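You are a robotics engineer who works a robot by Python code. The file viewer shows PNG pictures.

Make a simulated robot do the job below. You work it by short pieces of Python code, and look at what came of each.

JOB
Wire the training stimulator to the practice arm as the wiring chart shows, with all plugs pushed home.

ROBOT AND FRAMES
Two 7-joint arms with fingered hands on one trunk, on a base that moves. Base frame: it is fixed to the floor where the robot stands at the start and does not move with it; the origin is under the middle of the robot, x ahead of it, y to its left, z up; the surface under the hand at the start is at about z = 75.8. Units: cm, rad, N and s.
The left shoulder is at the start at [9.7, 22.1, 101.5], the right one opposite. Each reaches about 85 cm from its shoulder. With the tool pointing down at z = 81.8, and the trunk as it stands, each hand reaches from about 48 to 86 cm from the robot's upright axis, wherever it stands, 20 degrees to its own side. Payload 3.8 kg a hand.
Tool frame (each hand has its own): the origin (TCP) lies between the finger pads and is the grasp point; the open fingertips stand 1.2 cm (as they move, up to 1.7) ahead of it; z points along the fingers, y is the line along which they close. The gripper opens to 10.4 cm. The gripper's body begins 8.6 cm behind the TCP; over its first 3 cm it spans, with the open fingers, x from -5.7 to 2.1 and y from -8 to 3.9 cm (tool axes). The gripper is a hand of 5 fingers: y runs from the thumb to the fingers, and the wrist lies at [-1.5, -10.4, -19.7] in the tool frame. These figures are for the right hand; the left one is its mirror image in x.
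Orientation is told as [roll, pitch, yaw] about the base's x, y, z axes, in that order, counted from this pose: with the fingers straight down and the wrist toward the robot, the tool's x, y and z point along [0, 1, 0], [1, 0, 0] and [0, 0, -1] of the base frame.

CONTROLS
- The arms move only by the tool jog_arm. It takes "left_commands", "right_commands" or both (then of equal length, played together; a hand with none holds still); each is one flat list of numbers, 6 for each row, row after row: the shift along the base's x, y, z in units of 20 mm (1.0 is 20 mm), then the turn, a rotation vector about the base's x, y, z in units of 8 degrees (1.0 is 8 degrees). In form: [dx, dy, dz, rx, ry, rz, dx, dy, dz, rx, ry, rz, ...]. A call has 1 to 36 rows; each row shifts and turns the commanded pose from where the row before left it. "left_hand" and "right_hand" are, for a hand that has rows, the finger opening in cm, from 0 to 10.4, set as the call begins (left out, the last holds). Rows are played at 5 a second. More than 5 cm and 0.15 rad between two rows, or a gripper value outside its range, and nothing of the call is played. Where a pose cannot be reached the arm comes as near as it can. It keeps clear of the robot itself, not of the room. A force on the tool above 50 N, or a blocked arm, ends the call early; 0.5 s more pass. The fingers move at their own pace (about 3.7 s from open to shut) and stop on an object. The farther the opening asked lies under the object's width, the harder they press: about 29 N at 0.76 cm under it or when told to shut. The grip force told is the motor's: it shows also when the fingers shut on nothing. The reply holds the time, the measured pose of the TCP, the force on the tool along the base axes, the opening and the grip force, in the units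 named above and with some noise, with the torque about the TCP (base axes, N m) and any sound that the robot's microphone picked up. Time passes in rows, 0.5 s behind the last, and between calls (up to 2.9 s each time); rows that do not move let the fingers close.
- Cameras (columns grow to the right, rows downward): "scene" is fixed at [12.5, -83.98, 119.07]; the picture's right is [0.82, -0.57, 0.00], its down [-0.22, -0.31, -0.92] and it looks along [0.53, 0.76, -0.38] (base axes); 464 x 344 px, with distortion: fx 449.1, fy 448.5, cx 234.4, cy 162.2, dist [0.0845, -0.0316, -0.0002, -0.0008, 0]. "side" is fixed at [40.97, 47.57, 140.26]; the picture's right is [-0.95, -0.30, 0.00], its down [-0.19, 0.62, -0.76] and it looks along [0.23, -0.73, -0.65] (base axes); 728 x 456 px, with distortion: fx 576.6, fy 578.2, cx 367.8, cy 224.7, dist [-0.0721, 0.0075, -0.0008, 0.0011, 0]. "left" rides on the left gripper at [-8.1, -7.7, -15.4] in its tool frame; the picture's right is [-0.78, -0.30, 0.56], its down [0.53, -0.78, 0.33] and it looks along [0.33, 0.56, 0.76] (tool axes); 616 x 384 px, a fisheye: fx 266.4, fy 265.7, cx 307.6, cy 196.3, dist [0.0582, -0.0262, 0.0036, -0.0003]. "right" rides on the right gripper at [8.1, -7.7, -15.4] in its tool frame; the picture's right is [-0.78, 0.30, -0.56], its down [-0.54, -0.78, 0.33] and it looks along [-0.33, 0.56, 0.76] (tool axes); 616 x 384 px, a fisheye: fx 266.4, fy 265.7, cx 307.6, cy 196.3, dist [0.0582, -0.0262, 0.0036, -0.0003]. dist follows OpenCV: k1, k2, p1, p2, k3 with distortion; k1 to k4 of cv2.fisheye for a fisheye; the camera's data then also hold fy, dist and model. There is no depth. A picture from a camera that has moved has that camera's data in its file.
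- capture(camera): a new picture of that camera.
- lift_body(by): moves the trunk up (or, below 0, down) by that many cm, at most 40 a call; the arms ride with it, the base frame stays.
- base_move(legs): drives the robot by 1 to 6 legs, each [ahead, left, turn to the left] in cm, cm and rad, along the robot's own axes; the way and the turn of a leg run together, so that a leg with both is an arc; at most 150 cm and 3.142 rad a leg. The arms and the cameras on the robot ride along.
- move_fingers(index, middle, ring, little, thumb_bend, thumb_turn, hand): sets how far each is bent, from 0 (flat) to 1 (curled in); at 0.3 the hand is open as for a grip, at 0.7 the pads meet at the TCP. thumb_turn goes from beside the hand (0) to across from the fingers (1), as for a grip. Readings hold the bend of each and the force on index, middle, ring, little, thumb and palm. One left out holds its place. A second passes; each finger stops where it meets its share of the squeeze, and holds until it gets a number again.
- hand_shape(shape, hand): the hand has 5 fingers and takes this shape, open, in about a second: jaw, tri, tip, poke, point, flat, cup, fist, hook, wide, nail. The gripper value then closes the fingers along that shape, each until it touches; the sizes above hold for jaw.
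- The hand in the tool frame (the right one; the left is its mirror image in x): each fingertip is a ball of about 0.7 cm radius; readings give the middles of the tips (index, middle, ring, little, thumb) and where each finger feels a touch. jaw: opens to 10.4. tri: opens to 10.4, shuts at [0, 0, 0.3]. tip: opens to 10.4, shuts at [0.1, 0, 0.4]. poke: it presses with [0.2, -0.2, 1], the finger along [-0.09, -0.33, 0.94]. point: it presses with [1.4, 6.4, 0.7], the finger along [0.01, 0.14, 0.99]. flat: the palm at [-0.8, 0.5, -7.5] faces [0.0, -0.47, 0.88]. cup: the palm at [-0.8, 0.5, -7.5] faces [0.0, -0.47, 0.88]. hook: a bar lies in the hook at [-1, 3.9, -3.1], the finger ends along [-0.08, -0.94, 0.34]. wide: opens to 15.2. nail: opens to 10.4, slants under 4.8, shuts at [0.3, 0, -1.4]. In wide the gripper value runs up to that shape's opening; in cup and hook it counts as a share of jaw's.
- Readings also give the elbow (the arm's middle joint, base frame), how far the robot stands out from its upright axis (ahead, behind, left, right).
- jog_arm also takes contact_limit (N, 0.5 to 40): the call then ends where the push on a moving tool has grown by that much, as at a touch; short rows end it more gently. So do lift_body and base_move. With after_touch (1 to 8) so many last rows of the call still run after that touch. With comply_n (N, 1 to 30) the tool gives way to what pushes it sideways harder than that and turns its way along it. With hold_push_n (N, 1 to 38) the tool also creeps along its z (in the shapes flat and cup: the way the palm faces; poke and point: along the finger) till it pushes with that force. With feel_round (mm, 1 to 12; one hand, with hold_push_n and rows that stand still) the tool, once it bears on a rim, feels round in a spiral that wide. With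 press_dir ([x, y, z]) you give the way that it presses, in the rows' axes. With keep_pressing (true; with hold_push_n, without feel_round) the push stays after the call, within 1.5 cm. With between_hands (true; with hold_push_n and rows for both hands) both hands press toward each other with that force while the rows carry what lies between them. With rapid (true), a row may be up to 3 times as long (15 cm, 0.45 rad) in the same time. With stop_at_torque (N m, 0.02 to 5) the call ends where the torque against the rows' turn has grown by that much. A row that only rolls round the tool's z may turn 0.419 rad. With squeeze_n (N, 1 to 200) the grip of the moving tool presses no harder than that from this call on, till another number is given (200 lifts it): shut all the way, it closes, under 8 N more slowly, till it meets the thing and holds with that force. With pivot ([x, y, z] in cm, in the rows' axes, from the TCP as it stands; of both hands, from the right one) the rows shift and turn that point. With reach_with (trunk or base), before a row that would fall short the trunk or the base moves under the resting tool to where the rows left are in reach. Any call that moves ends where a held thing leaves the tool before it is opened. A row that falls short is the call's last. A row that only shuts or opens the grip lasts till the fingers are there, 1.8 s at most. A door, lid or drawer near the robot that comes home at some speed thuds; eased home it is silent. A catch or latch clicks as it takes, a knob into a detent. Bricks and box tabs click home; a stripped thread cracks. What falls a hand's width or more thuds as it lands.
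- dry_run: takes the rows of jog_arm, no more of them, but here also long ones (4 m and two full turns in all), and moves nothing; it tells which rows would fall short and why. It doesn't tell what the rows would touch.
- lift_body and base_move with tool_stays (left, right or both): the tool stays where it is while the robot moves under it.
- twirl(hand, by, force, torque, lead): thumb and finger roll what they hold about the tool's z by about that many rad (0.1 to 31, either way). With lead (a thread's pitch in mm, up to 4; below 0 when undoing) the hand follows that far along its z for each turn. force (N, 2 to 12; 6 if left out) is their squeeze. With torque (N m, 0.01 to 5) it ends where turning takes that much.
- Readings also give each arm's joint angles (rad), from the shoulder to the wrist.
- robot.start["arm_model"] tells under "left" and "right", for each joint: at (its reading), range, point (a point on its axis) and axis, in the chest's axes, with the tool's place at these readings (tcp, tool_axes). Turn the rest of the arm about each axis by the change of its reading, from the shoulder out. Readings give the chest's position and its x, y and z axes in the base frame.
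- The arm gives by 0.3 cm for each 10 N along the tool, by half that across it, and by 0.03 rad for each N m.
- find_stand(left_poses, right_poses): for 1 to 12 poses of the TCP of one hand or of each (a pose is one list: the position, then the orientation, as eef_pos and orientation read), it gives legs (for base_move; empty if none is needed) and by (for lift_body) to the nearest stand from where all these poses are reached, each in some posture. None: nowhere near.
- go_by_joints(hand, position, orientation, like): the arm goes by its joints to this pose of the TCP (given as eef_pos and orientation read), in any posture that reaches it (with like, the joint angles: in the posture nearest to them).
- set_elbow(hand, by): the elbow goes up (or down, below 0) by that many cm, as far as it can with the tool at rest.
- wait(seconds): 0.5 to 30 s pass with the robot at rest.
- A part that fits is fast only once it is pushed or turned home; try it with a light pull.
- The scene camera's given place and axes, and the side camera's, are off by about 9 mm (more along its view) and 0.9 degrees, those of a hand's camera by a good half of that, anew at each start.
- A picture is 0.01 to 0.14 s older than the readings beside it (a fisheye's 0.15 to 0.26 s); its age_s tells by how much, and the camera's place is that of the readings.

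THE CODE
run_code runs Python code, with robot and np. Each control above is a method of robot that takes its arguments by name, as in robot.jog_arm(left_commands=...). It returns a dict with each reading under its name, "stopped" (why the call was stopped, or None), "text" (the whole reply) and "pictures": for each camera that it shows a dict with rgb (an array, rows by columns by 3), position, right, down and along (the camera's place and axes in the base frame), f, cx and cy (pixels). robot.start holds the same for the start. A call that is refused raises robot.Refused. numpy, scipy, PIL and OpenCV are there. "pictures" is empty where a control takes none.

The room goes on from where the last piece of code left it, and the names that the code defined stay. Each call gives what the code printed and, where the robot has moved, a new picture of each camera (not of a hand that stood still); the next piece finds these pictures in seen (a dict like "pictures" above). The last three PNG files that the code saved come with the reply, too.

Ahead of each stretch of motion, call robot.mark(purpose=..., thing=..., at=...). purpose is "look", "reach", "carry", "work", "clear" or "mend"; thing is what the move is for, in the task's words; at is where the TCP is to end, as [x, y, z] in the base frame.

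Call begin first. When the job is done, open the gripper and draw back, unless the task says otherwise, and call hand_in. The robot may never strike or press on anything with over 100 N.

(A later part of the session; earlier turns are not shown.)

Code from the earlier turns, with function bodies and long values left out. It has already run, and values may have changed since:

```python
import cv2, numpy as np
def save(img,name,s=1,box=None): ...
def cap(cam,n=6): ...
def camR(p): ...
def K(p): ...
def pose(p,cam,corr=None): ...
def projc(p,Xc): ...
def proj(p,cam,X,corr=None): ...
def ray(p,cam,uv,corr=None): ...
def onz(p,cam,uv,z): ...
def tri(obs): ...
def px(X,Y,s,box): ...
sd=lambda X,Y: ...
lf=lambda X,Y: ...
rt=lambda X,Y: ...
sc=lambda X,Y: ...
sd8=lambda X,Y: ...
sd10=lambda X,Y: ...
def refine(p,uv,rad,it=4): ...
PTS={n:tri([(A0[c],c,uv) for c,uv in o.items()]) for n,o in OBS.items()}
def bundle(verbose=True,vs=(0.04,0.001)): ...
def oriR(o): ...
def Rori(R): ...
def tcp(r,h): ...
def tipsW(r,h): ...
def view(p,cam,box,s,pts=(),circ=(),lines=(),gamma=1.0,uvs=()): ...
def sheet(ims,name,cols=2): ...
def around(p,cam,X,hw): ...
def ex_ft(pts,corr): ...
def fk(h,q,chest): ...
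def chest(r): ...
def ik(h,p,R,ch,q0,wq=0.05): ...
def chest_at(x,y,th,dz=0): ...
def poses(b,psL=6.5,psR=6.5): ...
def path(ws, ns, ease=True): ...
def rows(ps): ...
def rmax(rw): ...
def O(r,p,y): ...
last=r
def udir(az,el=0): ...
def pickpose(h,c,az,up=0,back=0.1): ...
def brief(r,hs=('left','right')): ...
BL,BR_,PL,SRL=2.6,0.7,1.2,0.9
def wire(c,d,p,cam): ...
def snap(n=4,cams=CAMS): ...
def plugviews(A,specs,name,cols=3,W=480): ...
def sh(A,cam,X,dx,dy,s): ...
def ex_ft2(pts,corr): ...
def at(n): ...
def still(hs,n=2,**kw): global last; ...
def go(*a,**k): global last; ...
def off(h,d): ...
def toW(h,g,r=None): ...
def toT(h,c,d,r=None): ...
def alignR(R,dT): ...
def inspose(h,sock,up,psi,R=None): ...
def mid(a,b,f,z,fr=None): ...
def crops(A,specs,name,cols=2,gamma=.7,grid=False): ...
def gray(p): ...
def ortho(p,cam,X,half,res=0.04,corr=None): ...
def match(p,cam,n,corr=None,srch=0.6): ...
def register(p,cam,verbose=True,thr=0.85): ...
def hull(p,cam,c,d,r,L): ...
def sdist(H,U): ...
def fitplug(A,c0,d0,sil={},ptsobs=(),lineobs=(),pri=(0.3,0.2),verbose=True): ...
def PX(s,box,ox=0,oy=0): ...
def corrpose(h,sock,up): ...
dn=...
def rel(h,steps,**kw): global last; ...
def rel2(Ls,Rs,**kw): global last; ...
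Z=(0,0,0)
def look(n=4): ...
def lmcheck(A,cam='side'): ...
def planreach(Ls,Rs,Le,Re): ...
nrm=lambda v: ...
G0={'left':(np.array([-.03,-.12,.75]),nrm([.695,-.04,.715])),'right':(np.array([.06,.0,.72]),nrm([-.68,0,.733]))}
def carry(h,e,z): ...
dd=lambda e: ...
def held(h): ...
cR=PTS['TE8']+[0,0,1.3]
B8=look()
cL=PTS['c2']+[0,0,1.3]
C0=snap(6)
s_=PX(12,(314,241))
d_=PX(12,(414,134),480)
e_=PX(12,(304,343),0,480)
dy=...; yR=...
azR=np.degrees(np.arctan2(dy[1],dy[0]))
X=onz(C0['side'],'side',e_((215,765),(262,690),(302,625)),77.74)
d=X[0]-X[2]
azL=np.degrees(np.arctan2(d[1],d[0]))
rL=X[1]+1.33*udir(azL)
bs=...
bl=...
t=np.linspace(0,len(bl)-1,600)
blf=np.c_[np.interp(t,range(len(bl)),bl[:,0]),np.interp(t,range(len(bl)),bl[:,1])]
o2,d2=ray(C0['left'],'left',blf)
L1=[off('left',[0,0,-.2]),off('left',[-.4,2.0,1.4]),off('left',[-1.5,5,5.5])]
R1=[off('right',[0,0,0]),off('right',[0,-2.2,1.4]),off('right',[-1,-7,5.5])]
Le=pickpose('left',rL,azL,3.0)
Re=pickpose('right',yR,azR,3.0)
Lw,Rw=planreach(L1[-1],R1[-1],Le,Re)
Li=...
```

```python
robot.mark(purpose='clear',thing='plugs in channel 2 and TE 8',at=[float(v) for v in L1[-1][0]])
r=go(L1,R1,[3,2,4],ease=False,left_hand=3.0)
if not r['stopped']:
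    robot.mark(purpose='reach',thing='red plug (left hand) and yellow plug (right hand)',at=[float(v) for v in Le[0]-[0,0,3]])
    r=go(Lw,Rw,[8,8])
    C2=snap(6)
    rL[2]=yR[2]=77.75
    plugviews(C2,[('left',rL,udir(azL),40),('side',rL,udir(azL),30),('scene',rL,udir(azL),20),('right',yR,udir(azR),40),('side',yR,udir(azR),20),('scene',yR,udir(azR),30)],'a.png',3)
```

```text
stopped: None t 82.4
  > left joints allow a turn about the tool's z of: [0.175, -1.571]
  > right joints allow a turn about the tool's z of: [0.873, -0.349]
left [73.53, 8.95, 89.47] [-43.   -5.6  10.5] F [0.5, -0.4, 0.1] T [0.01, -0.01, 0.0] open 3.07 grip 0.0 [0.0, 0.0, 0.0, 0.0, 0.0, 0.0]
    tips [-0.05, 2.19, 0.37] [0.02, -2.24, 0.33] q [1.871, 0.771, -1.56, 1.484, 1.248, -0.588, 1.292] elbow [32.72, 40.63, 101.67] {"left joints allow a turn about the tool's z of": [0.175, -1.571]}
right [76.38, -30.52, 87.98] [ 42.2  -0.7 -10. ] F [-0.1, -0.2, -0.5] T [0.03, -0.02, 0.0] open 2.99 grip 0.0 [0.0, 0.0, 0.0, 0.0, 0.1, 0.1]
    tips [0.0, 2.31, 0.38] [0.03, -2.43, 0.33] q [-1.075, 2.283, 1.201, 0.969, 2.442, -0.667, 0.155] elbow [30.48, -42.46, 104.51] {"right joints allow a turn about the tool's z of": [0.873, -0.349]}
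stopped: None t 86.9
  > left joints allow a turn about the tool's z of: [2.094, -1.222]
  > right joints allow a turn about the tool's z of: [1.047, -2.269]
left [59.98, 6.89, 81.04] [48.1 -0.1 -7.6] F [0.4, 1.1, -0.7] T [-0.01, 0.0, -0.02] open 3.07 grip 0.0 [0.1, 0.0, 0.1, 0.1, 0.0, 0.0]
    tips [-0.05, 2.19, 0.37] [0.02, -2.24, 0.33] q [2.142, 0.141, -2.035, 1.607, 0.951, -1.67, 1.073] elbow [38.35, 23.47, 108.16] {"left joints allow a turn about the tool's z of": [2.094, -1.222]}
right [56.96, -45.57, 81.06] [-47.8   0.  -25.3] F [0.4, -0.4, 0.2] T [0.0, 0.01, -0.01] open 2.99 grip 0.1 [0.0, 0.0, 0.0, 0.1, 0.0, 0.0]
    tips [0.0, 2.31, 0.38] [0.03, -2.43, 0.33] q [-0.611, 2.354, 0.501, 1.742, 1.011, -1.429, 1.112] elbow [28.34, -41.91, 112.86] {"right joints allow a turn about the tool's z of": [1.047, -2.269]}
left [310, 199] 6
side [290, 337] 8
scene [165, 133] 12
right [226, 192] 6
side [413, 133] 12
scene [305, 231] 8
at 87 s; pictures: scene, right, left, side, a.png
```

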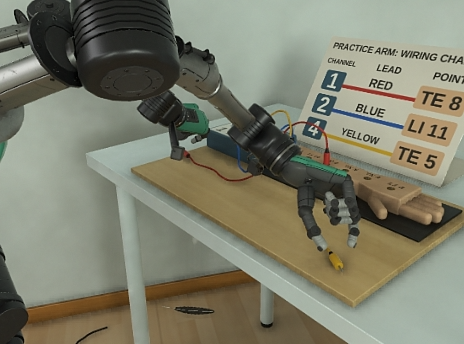

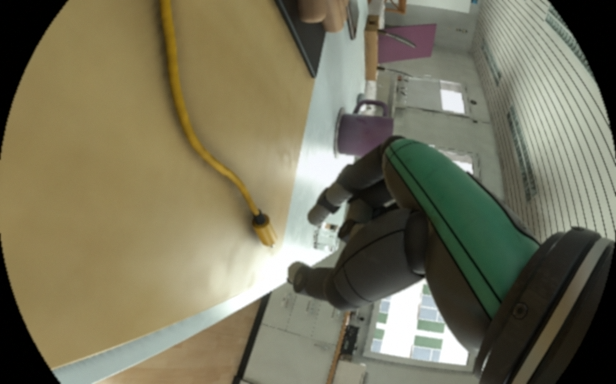

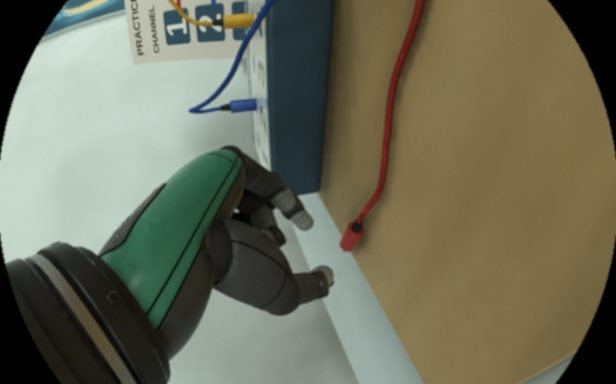

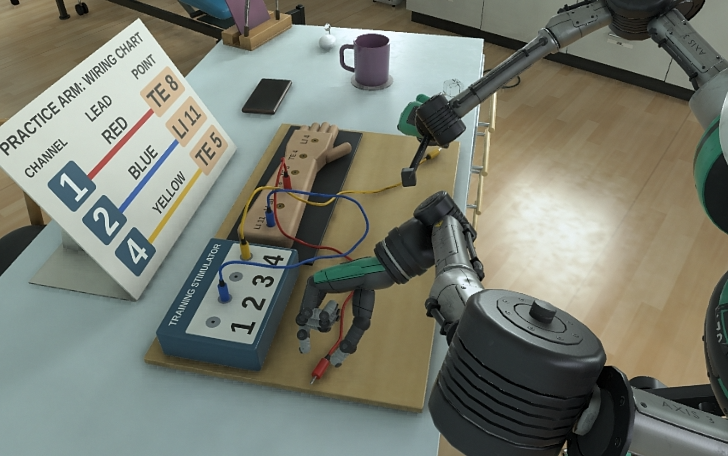

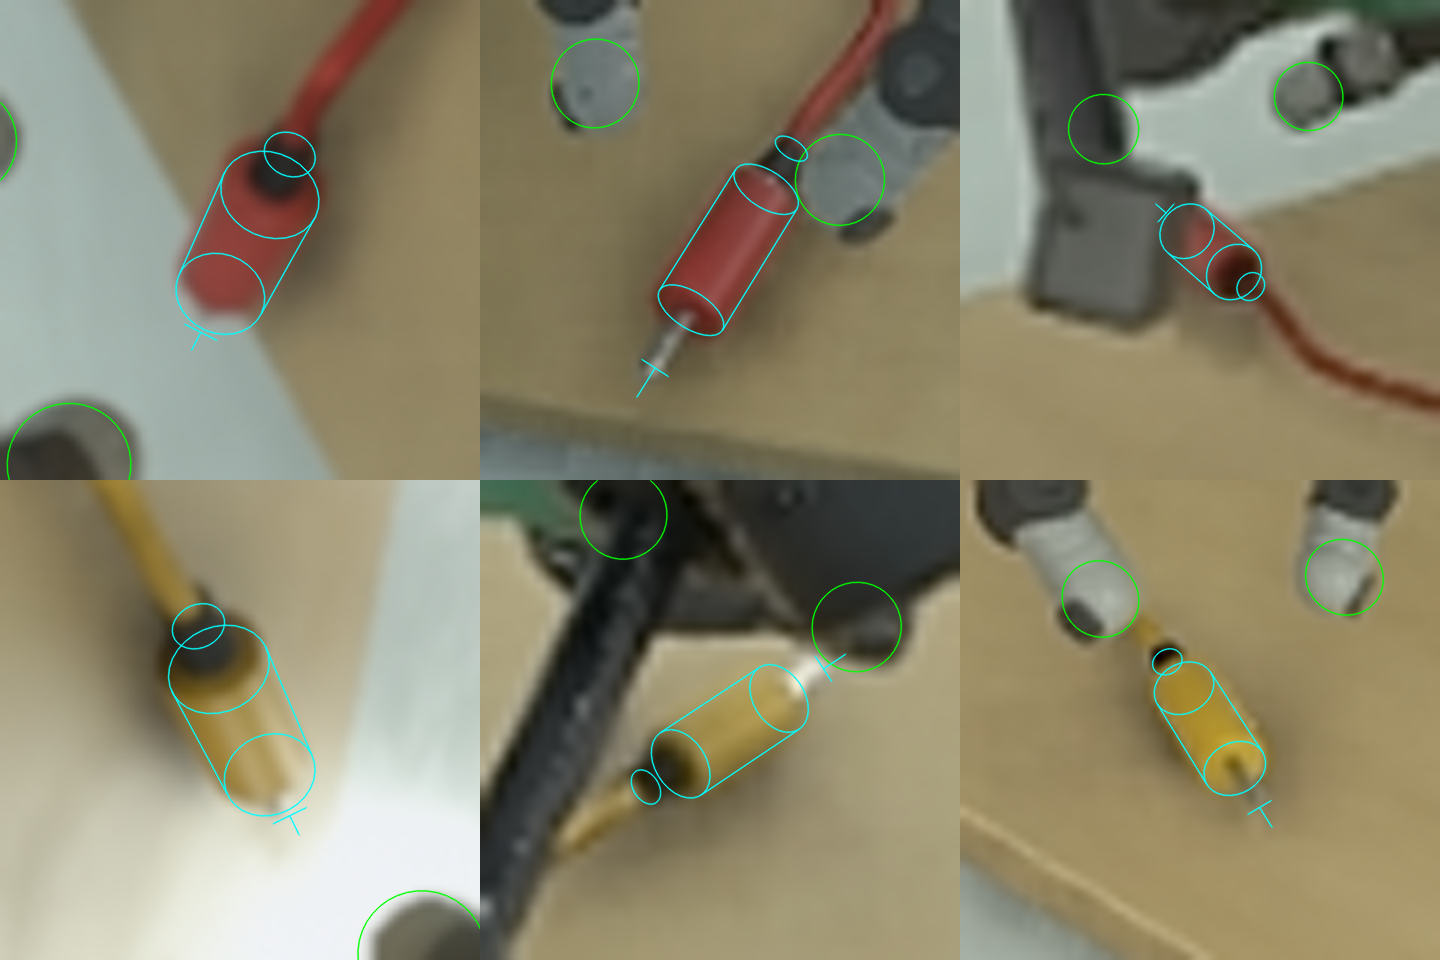

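```python
rL[2]=yR[2]=77.74
Lw=[pickpose('left',rL+[.04,0,0],azL,0,.15)]; Rw=[pickpose('right',yR+[.03,0,0],azR,0,.15)]
r=go(Lw,Rw,[6],left_hand=2.4,right_hand=2.4,contact_limit=4)
r=rel2([Z]*3,[Z]*3,hold_push_n=4,press_dir=[0,0,-1])
print(tipsW(last,'left')[[0,4]].mean(0)-rL,tipsW(last,'right')[[0,4]].mean(0)-yR)
if 'left_touch' in last and 'right_touch' in last:
    r=rel2([Z]*7,[Z]*7,hold_push_n=4,press_dir=[0,0,-1],left_hand=0,right_hand=0,squeeze_n=6)
    if held('left') and held('right'):
        G={'left':toT('left',rL,udir(azL)),'right':toT('right',yR,udir(azR))}; print(G)
        robot.mark(purpose='carry',thing='red plug to channel 1, yellow plug to TE 5',at=[float(v) for v in Li[0]])
        up=[(0,0,.4)]+[(0,0,.8)]*3
        r=rel2(up,up)
C5=snap(4)
plugviews(C5,[('left',*toW('left',G['left']),30),('right',*toW('right',G['right']),30),('side',*toW('left',G['left']),30),('scene',*toW('right',G['right']),30)],'a.png',2)
```

```text
stopped: None t 88.8
  > left joints allow a turn about the tool's z of: [2.094, -1.222]
  > right joints allow a turn about the tool's z of: [1.047, -2.094]
left [59.91, 6.8, 78.03] [48.2 -0.1 -7.2] F [-0.1, -1.3, 2.8] T [-0.01, 0.03, 0.01] open 2.26 grip 0.0 [0.9, 0.0, 0.0, 0.1, 1.7, 0.0]
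    tips [0.03, 1.89, 0.4] [0.01, -1.99, 0.21] q [2.087, 0.119, -2.063, 1.578, 0.918, -1.66, 1.114] elbow [38.44, 22.91, 106.15] {'left_touch': [[-0.34, 2.02, 1.22], None, None, None, [-0.31, -2.34, 1.26]], "left joints allow a turn about the tool's z of": [2.094, -1.222]}
right [56.79, -45.44, 77.97] [-47.8   0.  -25.3] F [0.2, -0.8, 0.6] T [-0.03, 0.02, 0.0] open 2.36 grip 0.1 [0.1, 0.0, 0.0, 0.1, 0.5, 0.0]
    tips [-0.01, 1.94, 0.39] [-0.03, -1.89, 0.32] q [-0.716, 2.332, 0.559, 1.723, 0.944, -1.44, 1.147] elbow [29.28, -42.14, 110.56] {'right_touch': [None, None, None, None, [0.34, -2.32, 1.19]], "right joints allow a turn about the tool's z of": [1.047, -2.094]}
stopped: None t 89.8
  > left joints allow a turn about the tool's z of: [2.094, -1.222]
  > right joints allow a turn about the tool's z of: [1.047, -2.094]
left [59.91, 6.81, 78.01] [48.2 -0.1 -7.1] F [0.6, 1.0, 4.0] T [0.01, -0.01, -0.02] open 2.53 grip 0.1 [1.9, 0.0, 0.0, 0.1, 1.6, 0.0]
    tips [0.03, 1.89, 0.4] [0.12, -1.92, 0.36] q [2.086, 0.117, -2.063, 1.576, 0.918, -1.66, 1.112] elbow [38.61, 22.97, 106.14] {'left_mean force': [-0.13, -0.06, 3.2], 'left_touch': [[-0.29, 2.15, 1.18], None, None, None, [-0.3, -2.31, 1.11]], "left joints allow a turn about the tool's z of": [2.094, -1.222]}
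right [56.78, -45.41, 77.93] [-47.9  -0.1 -25.3] F [-0.7, -0.8, 2.9] T [-0.04, 0.0, -0.01] open 2.42 grip 0.0 [1.7, 0.1, 0.1, 0.1, 1.7, 0.0]
    tips [-0.01, 1.94, 0.39] [-0.03, -2.07, 0.29] q [-0.719, 2.334, 0.559, 1.721, 0.944, -1.44, 1.148] elbow [29.15, -42.14, 110.35] {'right_mean force': [-0.23, -0.42, 2.68], 'right_touch': [[0.35, 2.16, 1.21], None, None, None, [0.25, -2.29, 1.21]], "right joints allow a turn about the tool's z of": [1.047, -2.094]}
[ 0.021 -0.072  0.073] [-0.097  0.179 -0.023]
stopped: None t 92.5
  > left joints allow a turn about the tool's z of: [2.094, -1.222]
  > right joints allow a turn about the tool's z of: [1.047, -2.094]
left [59.85, 6.86, 78.08] [48.2 -0.2 -7.1] F [0.7, 0.3, 4.1] T [0.01, -0.07, 0.0] open 0.55 grip 5.9 [10.2, 0.0, 0.0, 0.1, 6.3, 0.1]
    tips [-0.07, 1.06, 0.48] [-0.06, -1.17, 0.29] q [2.086, 0.117, -2.061, 1.576, 0.915, -1.662, 1.112] elbow [39.31, 23.28, 105.9] {'left_mean force': [1.0, -0.14, 4.07], 'left_touch': [[-0.21, 0.96, 0.83], None, None, None, [-0.26, -0.68, 0.42]], "left joints allow a turn about the tool's z of": [2.094, -1.222]}
right [56.8, -45.41, 78.01] [-47.9  -0.2 -25.3] F [0.8, -1.1, 3.4] T [-0.05, -0.03, 0.01] open 0.53 grip 5.7 [9.8, 0.0, 0.0, 0.0, 6.5, 0.0]
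    tips [0.06, 1.09, 0.54] [0.03, -1.13, 0.36] q [-0.717, 2.334, 0.557, 1.723, 0.942, -1.442, 1.15] elbow [29.14, -42.32, 110.53] {'right_mean force': [0.86, -0.84, 3.58], 'right_touch': [[0.15, 0.94, 0.65], None, None, None, [0.0, -0.64, 0.23]], "right joints allow a turn about the tool's z of": [1.047, -2.094]}
{'left': (array([-0.014,  0.02 ,  0.495]), array([0.666, 0.003, 0.746])), 'right': (array([-0.064,  0.081,  0.474]), array([-0.67 , -0.002,  0.742]))}
stopped: None t 93.8
  > left joints allow a turn about the tool's z of: [2.094, -1.222]
  > right joints allow a turn about the tool's z of: [1.047, -2.269]
left [59.82, 6.94, 80.72] [48.2  0.  -7.2] F [-0.7, 0.5, 0.6] T [-0.02, -0.01, 0.0] open 0.65 grip 2.7 [3.4, 0.0, 0.1, 0.0, 3.3, 0.0]
    tips [-0.11, 1.08, 0.39] [0.07, -1.25, 0.32] q [2.126, 0.143, -2.021, 1.606, 0.939, -1.688, 1.075] elbow [38.3, 23.63, 107.46] {'left_touch': [[-0.13, 0.57, 0.48], None, None, None, [-0.23, -0.59, 0.32]], "left joints allow a turn about the tool's z of": [2.094, -1.222]}
right [56.66, -45.52, 80.68] [-48.2   0.1 -25.3] F [-0.3, -0.4, -0.5] T [0.0, -0.04, 0.02] open 0.44 grip 3.3 [4.5, 0.0, 0.0, 0.0, 4.5, 0.0]
    tips [0.06, 1.09, 0.54] [0.04, -1.21, 0.31] q [-0.651, 2.316, 0.56, 1.745, 0.967, -1.47, 1.094] elbow [28.14, -42.25, 111.75] {'right_touch': [[0.09, 0.54, 0.35], None, None, None, [0.12, -0.61, 0.35]], "right joints allow a turn about the tool's z of": [1.047, -2.269]}
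left [283, 216] 8
right [277, 211] 8
side [289, 326] 8
scene [306, 217] 8
at 94 s; pictures: scene, right, left, side, a.png
```

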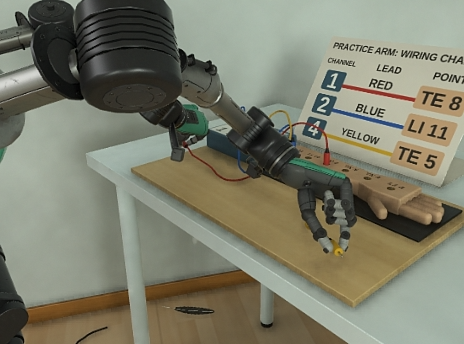

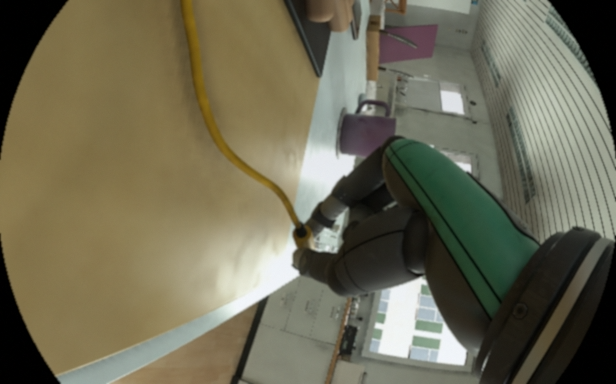

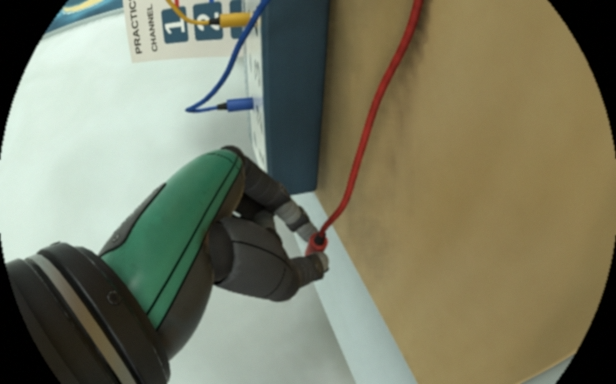

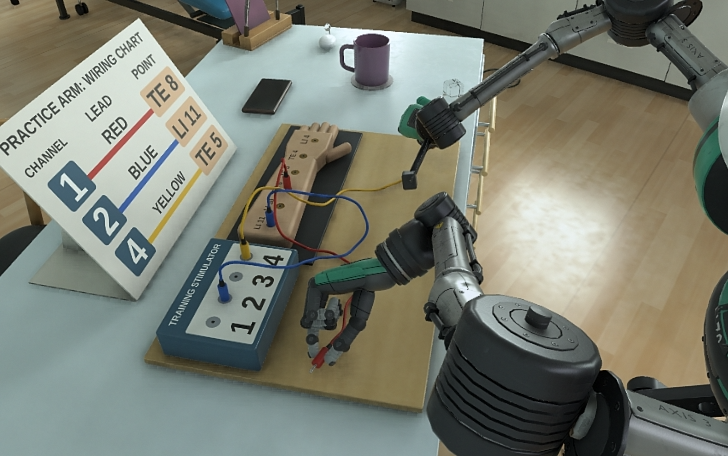

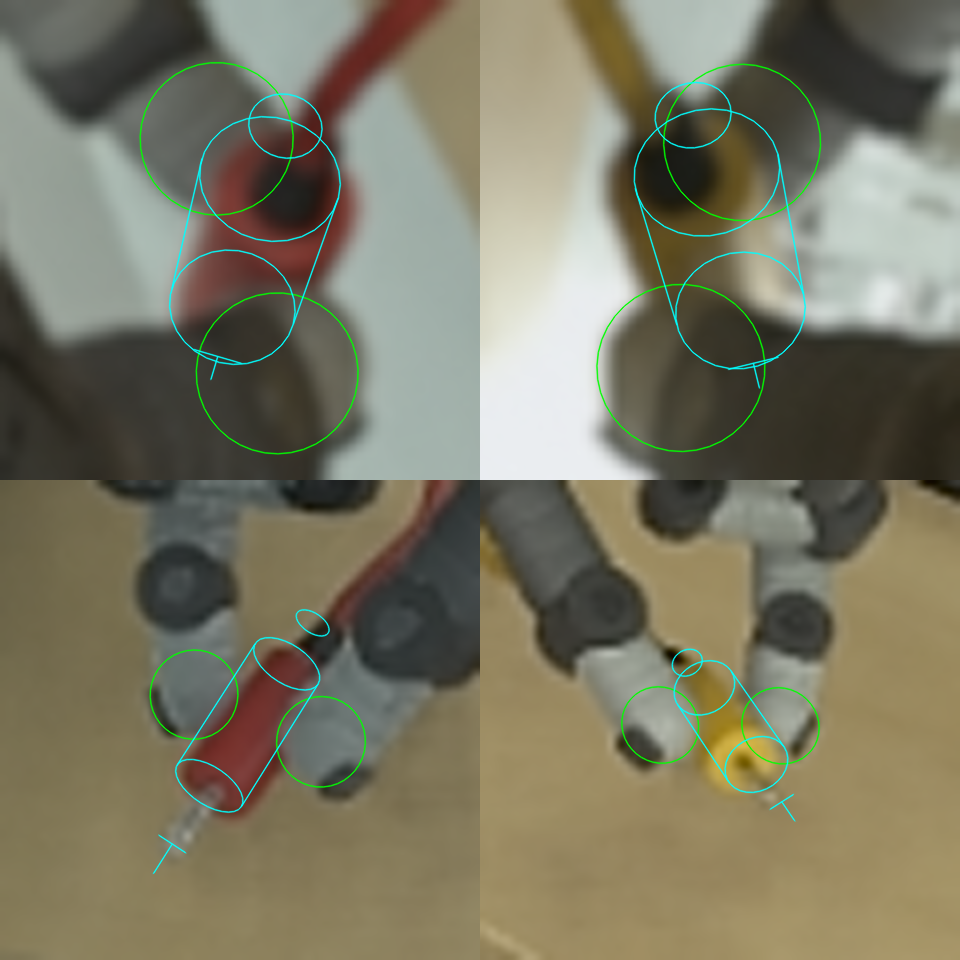

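```python
G={'left':(np.array([-.07,-.1,.66]),nrm([.69,.0,.72])),'right':(np.array([.1,-.03,.56]),nrm([-.68,0,.733]))}
Li=inspose('left','c1',1.0,10); Ri=inspose('right','TE5',1.0,-16)
Lw=[mid(tcp(last,'left'),Li,.4,88,.52),Li]; Lw[0][0][1]+=1.5
Rw=[mid(tcp(last,'right'),Ri,.5,87.5,.52),Ri]; Rw[0][0][1]-=1.0
if go(Lw+dd(Li),Rw+dd(Ri),[11,10,6],dry=True):
    r=go(Lw,Rw,[11,10],squeeze_n=10); print(Li[0],Ri[0])
    if not r['stopped']:
        C6=snap(6); r6=dict(last)
        for h in('left','right'): C6[h]=register(C6[h],h)
        cL,dL=toW('left',G['left']); cR,dR=toW('right',G['right'])
        plugviews(C6,[('left',cL,dL,30),('right',cL,dL,30),('scene',cL,dL,20),('right',cR,dR,30),('left',cR,dR,30),('scene',cR,dR,20),('side',cR,dR,20)],'c.png',3)
        crops(C6,[('left',cL,25,14),('right',cL+dn,25,14),('scene',cL+dn*1.5,17,20)],'a.png')
        crops(C6,[('right',cR,25,14),('left',cR+dn,25,14),('scene',cR+dn*1.5,17,20),('side',cR+dn,17,20)],'b.png')
```

```text
{'left_commands': (27, np.float64(1.55), np.float64(0.1)), 'right_commands': (27, np.float64(2.45), np.float64(0.098))}
every row is in reach
left fingertips at the last pose, as now bent (base frame): [[75.9, 7.9, 82.1], [73.6, 12.3, 85.7], [73.1, 13.9, 85.1], [72.9, 15.1, 84.7], [73.6, 7.6, 82.1]]
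right fingertips at the last pose, as now bent (base frame): [[79.2, -28.1, 81.0], [76.6, -32.3, 84.8], [75.8, -33.8, 84.2], [75.4, -35.0, 83.8], [76.9, -27.6, 81.1]]
stopped: None t 99.2
  > left joints allow a turn about the tool's z of: [0.349, -1.396]
  > right joints allow a turn about the tool's z of: [0.698, -0.175]
left [74.86, 8.0, 86.03] [-43.8  -0.3  10. ] F [-0.2, 0.0, -0.6] T [0.03, 0.04, 0.02] open 0.53 grip 4.4 [5.2, 0.0, 0.0, 0.0, 5.3, 0.0]
    tips [-0.08, 1.2, 0.5] [0.01, -1.11, 0.33] q [1.796, 0.684, -1.515, 1.337, 1.388, -0.604, 1.155] elbow [34.06, 38.15, 99.78] {'left_touch': [[-0.13, 0.69, 0.6], None, None, None, [-0.17, -0.6, 0.34]], "left joints allow a turn about the tool's z of": [0.349, -1.396]}
right [78.15, -28.15, 84.91] [ 42.8   0.2 -16.2] F [-0.9, -0.2, -0.1] T [0.04, 0.01, 0.01] open 0.3 grip 4.4 [5.8, 0.1, 0.0, 0.0, 5.9, 0.0]
    tips [0.06, 1.09, 0.54] [0.04, -1.21, 0.31] q [-1.108, 2.332, 1.162, 1.011, 2.327, -0.515, 0.37] elbow [31.4, -41.42, 103.93] {'right_touch': [[0.06, 0.58, 0.55], None, None, None, [-0.1, -0.63, 0.44]], "right joints allow a turn about the tool's z of": [0.698, -0.175]}
[74.727  8.094 85.929] [ 77.939 -28.239  84.872]
left [0.055 0.197 0.039] [-0.316  0.002 -0.057] {'dc1': [0.1, -0.1], 'dc2': [0.2, -0.2], 'tc2': [0.0, 0.6], 'tc3': [-0.2, 0.1], 'tc4': [-0.1, -0.0]}
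right [-0.093 -0.033  0.009] [ 0.058 -0.024  0.173] {'LI10': [-0.1, 0.1], 'dc3': [0.1, -0.2], 'dc4': [0.0, -0.1], 'tLI10': [-0.0, -0.2]}
left [285, 216] 8
right [-15, 227] 8
scene [214, 92] 12
right [274, 209] 8
left [517, 172] 8
scene [326, 133] 12
side [271, 135] 12
left [290, 221] 14
right [-4, 236] 14
scene [217, 100] 20
right [279, 214] 14
left [518, 181] 14
scene [329, 143] 20
side [275, 142] 20
at 99 s; pictures: scene, right, left, side, c.png, a.png, b.png
```

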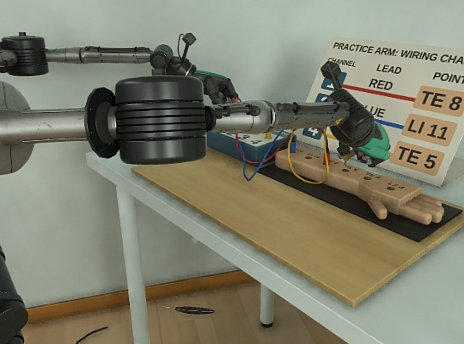

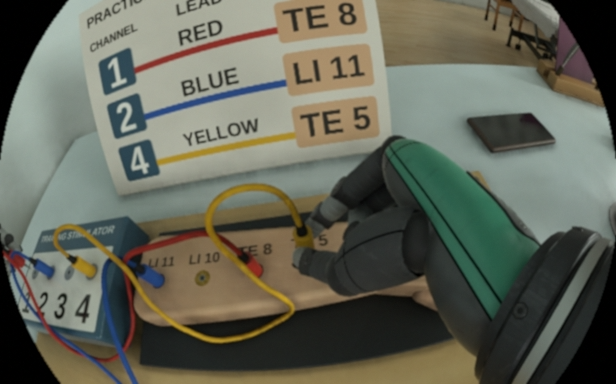

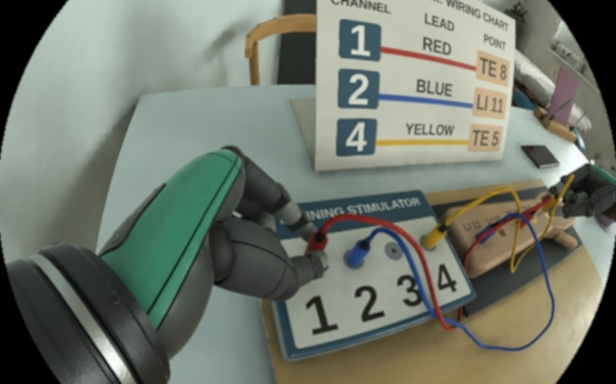

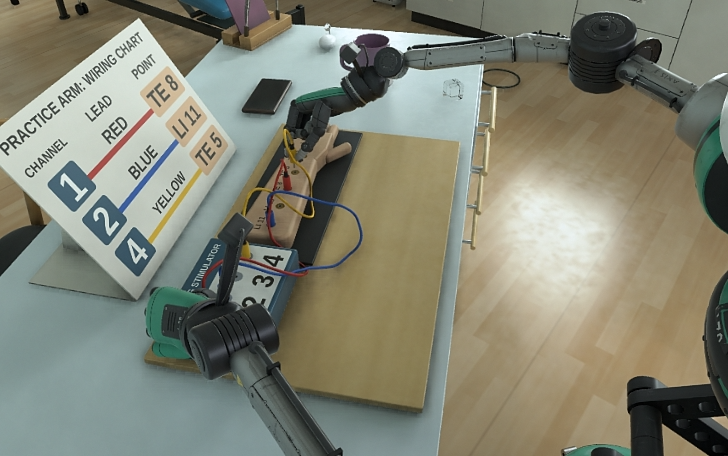

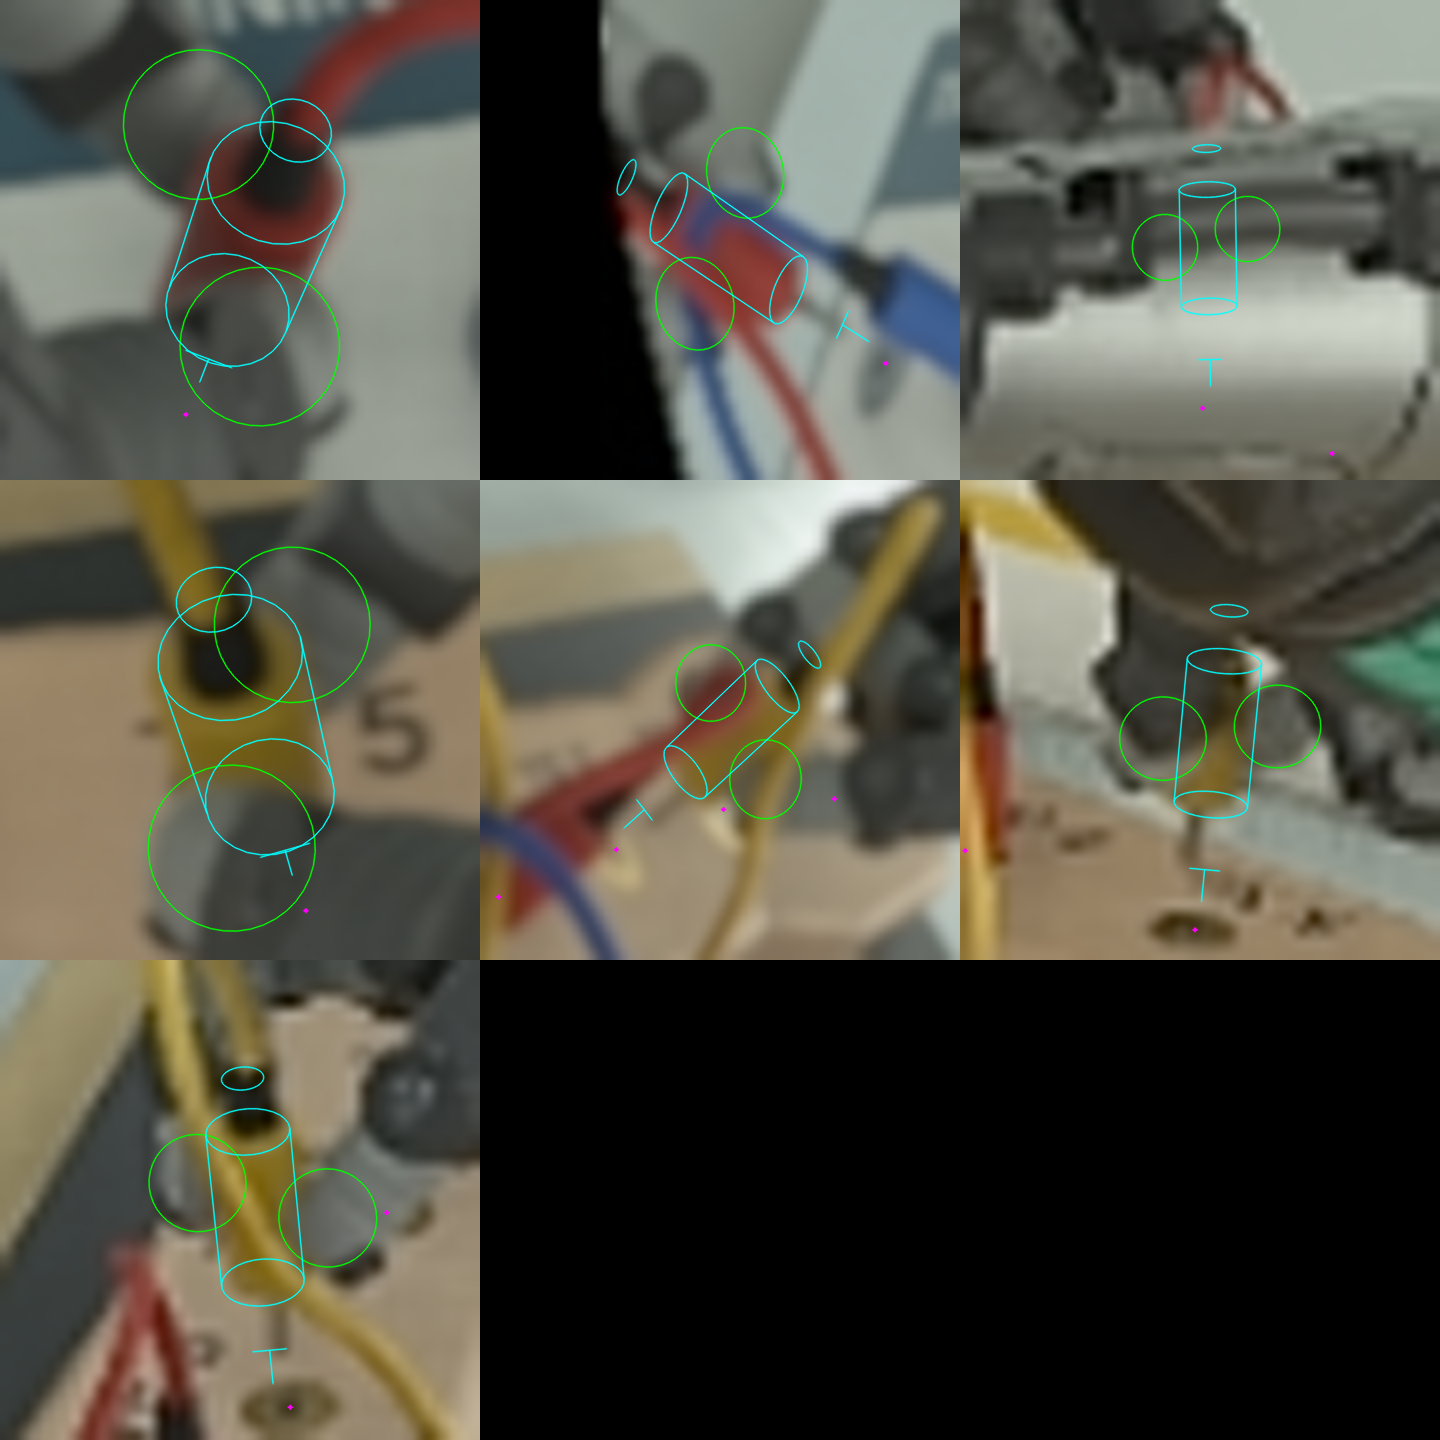

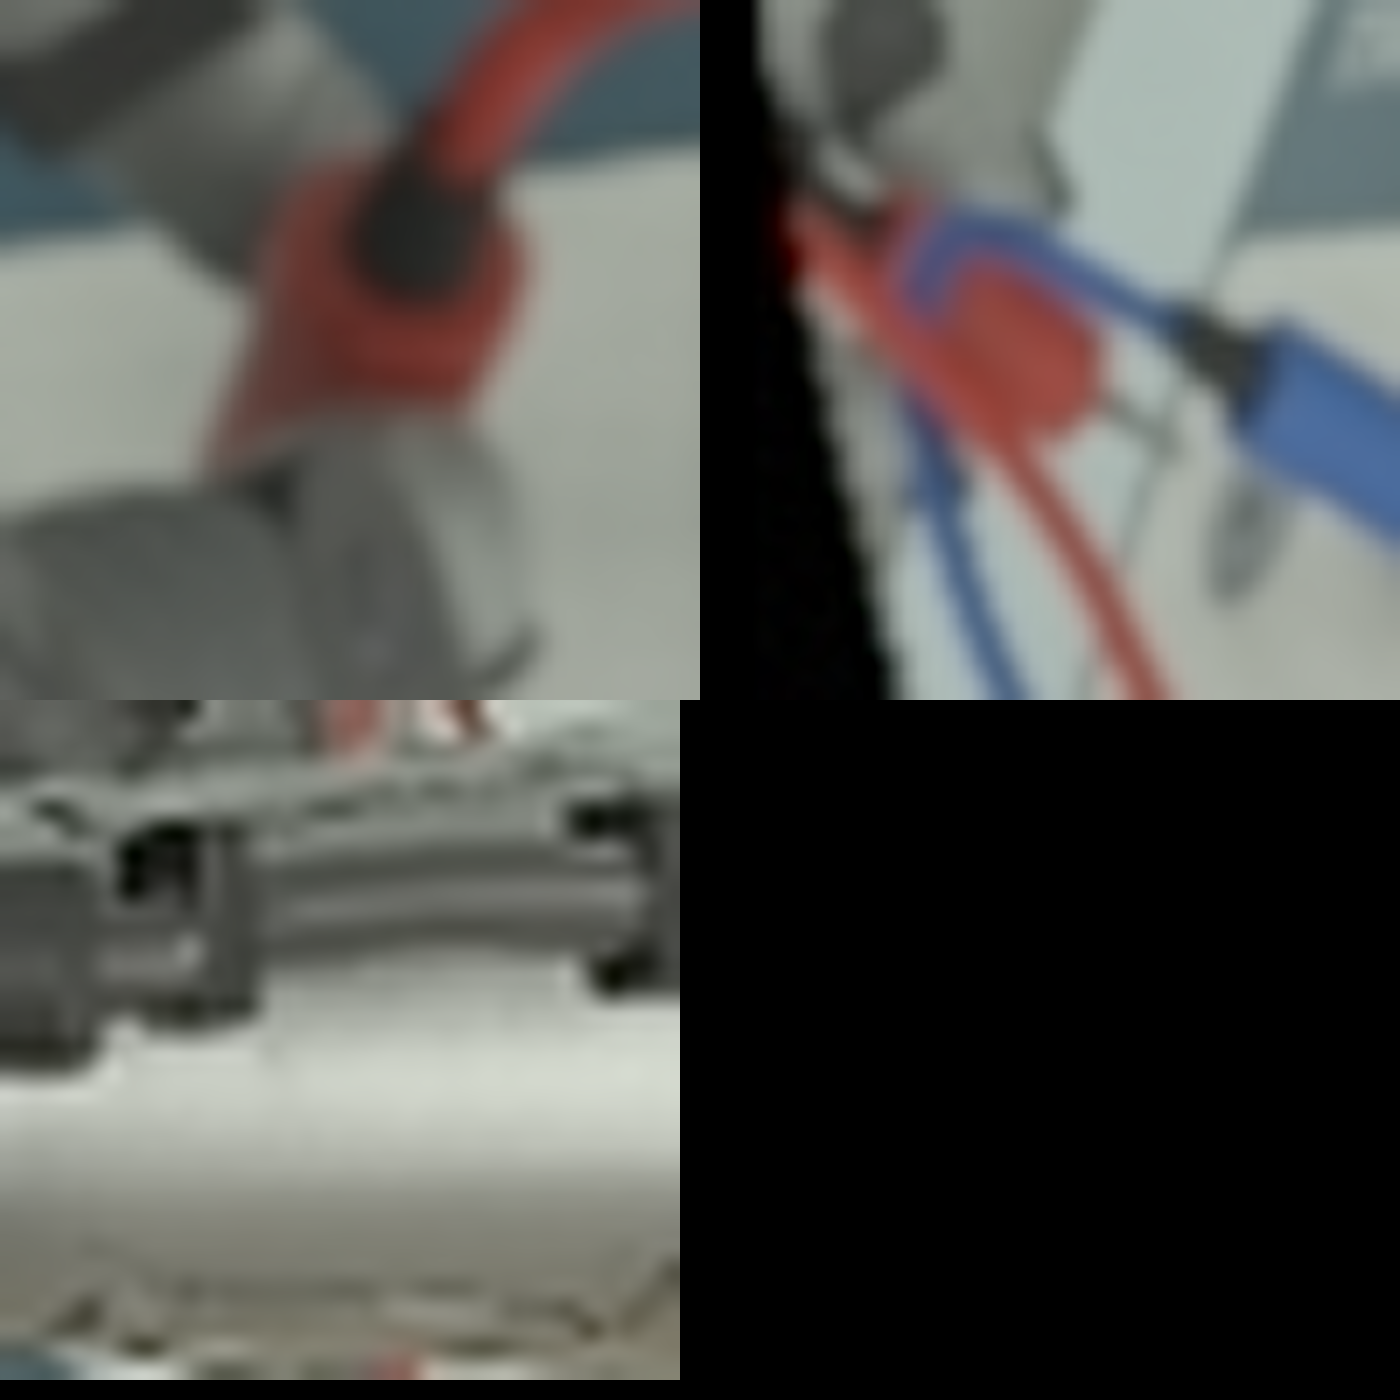

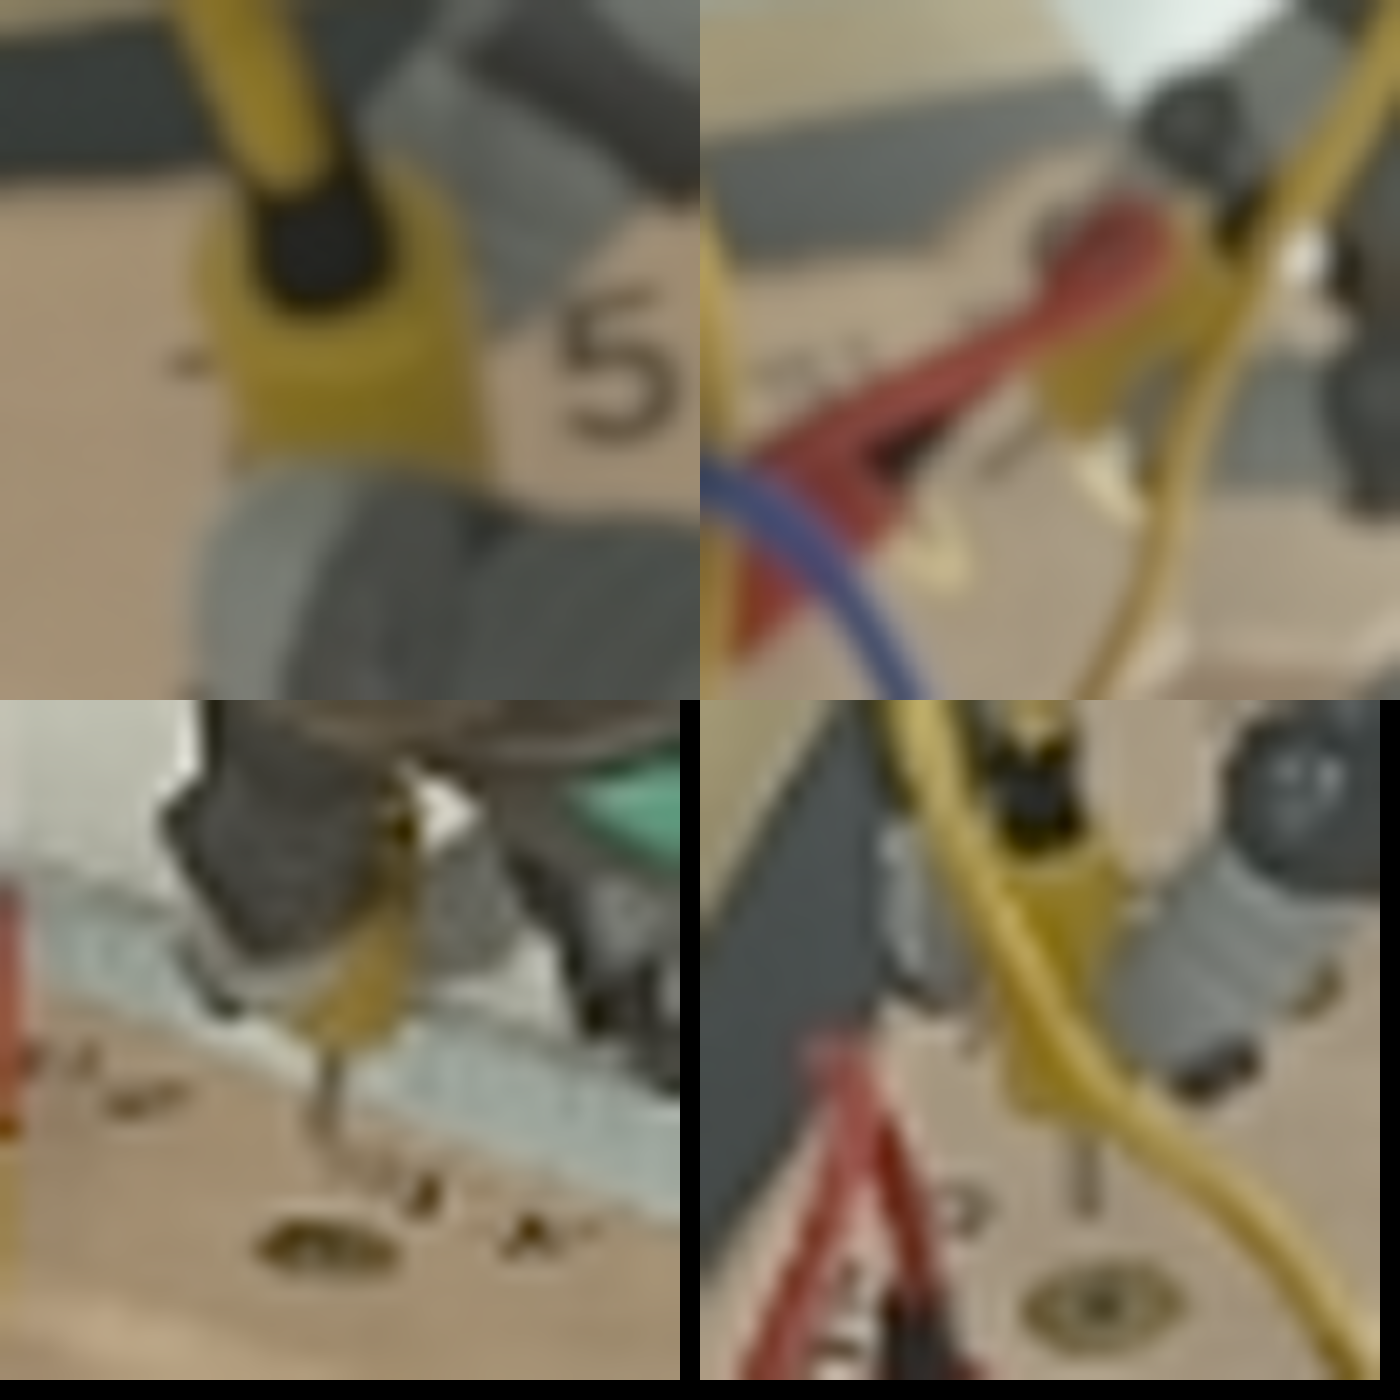

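```python
l_=PX(14,(290,221)); r_=PX(14,(-4,236),700); s_=PX(20,(217,100),0,700)
e0=r_((1256,508))[0]-proj(C6['right'],'right',PTS['c1'])[0]; print('c1 in right',e0)
cL,dL=fitplug(C6,cL,dL,sil={'left':l_((200,460),(232,355),(262,245),(295,185),(345,157),(515,215),(532,270),(510,335),(475,410)),
 'right':r_((1080,312),(1106,355),(1090,405),(1050,443))},
 ptsobs=[('right',BL/2+PL,r_((1180,452))[0],1.0),('left',-BL/2,l_((408,250))[0],1.0)],
 lineobs=[('right',r_((1135,420))[0],.4),('left',l_((458,170))[0],.6),('scene',s_((350,745))[0],.6)])
print('L',cL,dL,'tip-socket',cL+dL*(BL/2+PL)-PTS['c1'],toT('left',cL,dL))
r_=PX(14,(279,214)); l_=PX(14,(518,181),700); s_=PX(20,(329,143),0,700); d_=PX(20,(275,142),700,700)
cR,dR=fitplug(C6,cR,dR,sil={'right':r_((410,162),(455,210),(478,330),(497,470),(243,450),(212,340),(194,270),(212,205))},
 ptsobs=[('right',-BL/2,r_((323,255))[0],1.0),('scene',BL/2+PL,s_((321,1148))[0],np.array([.15,.5])),('side',BL/2+PL,d_((1087,1218))[0],np.array([.2,.5])),('side',-BL/2,d_((1042,835))[0],.5)],
 lineobs=[('scene',s_((342,1030))[0],.3),('scene',s_((332,1070))[0],.2),('right',r_((292,180))[0],.6),('side',d_((1030,745))[0],.4)])
print('R',cR,dR,'tip-socket',cR+dR*(BL/2+PL)-PTS['TE5'],toT('right',cR,dR))
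G={'left':toT('left',cL,dL),'right':toT('right',cR,dR)}
okk=go([corrpose('left','c1',.4),corrpose('left','c1',-2.8)],[corrpose('right','TE5',.3),corrpose('right','TE5',-2.8)],[3,8],dry=True)
if okk:
    r=go([corrpose('left','c1',.45)],[corrpose('right','TE5',.3)],[4])
    C7=look(6)
    cL=PTS['c1']+[0,0,2.95]; cR=PTS['TE5']+[0,0,2.8]
    plugviews(C7,[('left',cL,dn,24),('right',cL,dn,24),('side',cR,dn,20),('right',cR,dn,24),('left',cR,dn,24),('scene',cR,dn,20)],'c.png',3)
```

```text
c1 in right [ 0.031 -0.094]
left 9 rms 0.28 bias 0.40
right 4 rms 0.09 bias -0.04
right pt 2.5 [-0.875 -0.598]
left pt -1.3 [-0.219  0.452]
right line -0.17
left line -1.13
scene line -0.35
sd [0.026 0.016 0.049 0.017 0.015]
L [74.783  7.568 85.657] [ 0.008  0.018 -1.   ] tip-socket [0.087 0.035 1.156] (array([-0.04 , -0.153,  0.554]), array([0.704, 0.006, 0.71 ]))
right 8 rms 0.12 bias 0.33
right pt -1.3 [ 0.252 -0.214]
scene pt 2.5 [ 0.059 -0.142]
side pt 2.5 [ 0.049 -0.056]
side pt -1.3 [0.037 0.422]
scene line -0.16
scene line 0.05
right line 1.33
side line 0.04
sd [0.027 0.012 0.055 0.008 0.012]
R [ 78.096 -27.654  84.624] [-0.038  0.028 -0.999] tip-socket [-0.035  0.21   1.097] (array([ 0.144, -0.189,  0.524]), array([-0.667, -0.041,  0.744]))
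{'left_commands': (11, np.float64(0.49), np.float64(0.007)), 'right_commands': (11, np.float64(0.47), np.float64(0.016))}
every row is in reach
left fingertips at the last pose, as now bent (base frame): [[75.9, 7.8, 81.7], [73.7, 12.6, 85.4], [73.2, 14.1, 84.7], [72.7, 15.3, 84.3], [73.6, 7.7, 81.8]]
right fingertips at the last pose, as now bent (base frame): [[79.2, -28.2, 80.8], [76.3, -32.4, 84.6], [75.7, -34.1, 83.9], [75.3, -35.1, 83.6], [76.9, -27.8, 80.8]]
stopped: None t 101.5
  > left joints allow a turn about the tool's z of: [0.349, -1.396]
  > right joints allow a turn about the tool's z of: [0.873, 0.0]
left [74.62, 8.12, 85.27] [-44.6   0.6  10. ] F [0.6, -0.3, -0.5] T [0.0, -0.01, 0.04] open 0.53 grip 4.6 [5.2, 0.1, 0.1, 0.0, 5.1, 0.1]
    tips [-0.08, 1.2, 0.5] [0.01, -1.11, 0.33] q [1.778, 0.686, -1.51, 1.332, 1.403, -0.595, 1.145] elbow [34.28, 38.25, 99.79] {'left_touch': [[-0.1, 0.67, 0.57], None, None, None, [-0.2, -0.59, 0.39]], "left joints allow a turn about the tool's z of": [0.349, -1.396]}
right [78.18, -28.28, 84.21] [ 42.2  -2.2 -16.1] F [0.2, 0.1, -0.3] T [0.0, -0.02, -0.02] open 0.3 grip 4.2 [5.9, 0.0, 0.0, 0.0, 5.9, 0.0]
    tips [0.06, 1.09, 0.54] [0.04, -1.21, 0.31] q [-1.114, 2.314, 1.15, 1.051, 2.302, -0.454, 0.363] elbow [31.1, -41.82, 103.78] {'right_touch': [[-0.07, 0.56, 0.54], None, None, None, [0.02, -0.62, 0.43]], "right joints allow a turn about the tool's z of": [0.873, 0.0]}
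left [291, 222] 10
right [-16, 228] 10
side [273, 138] 12
right [279, 217] 10
left [522, 181] 10
scene [326, 137] 12
at 101 s; pictures: scene, right, left, side, c.png
```

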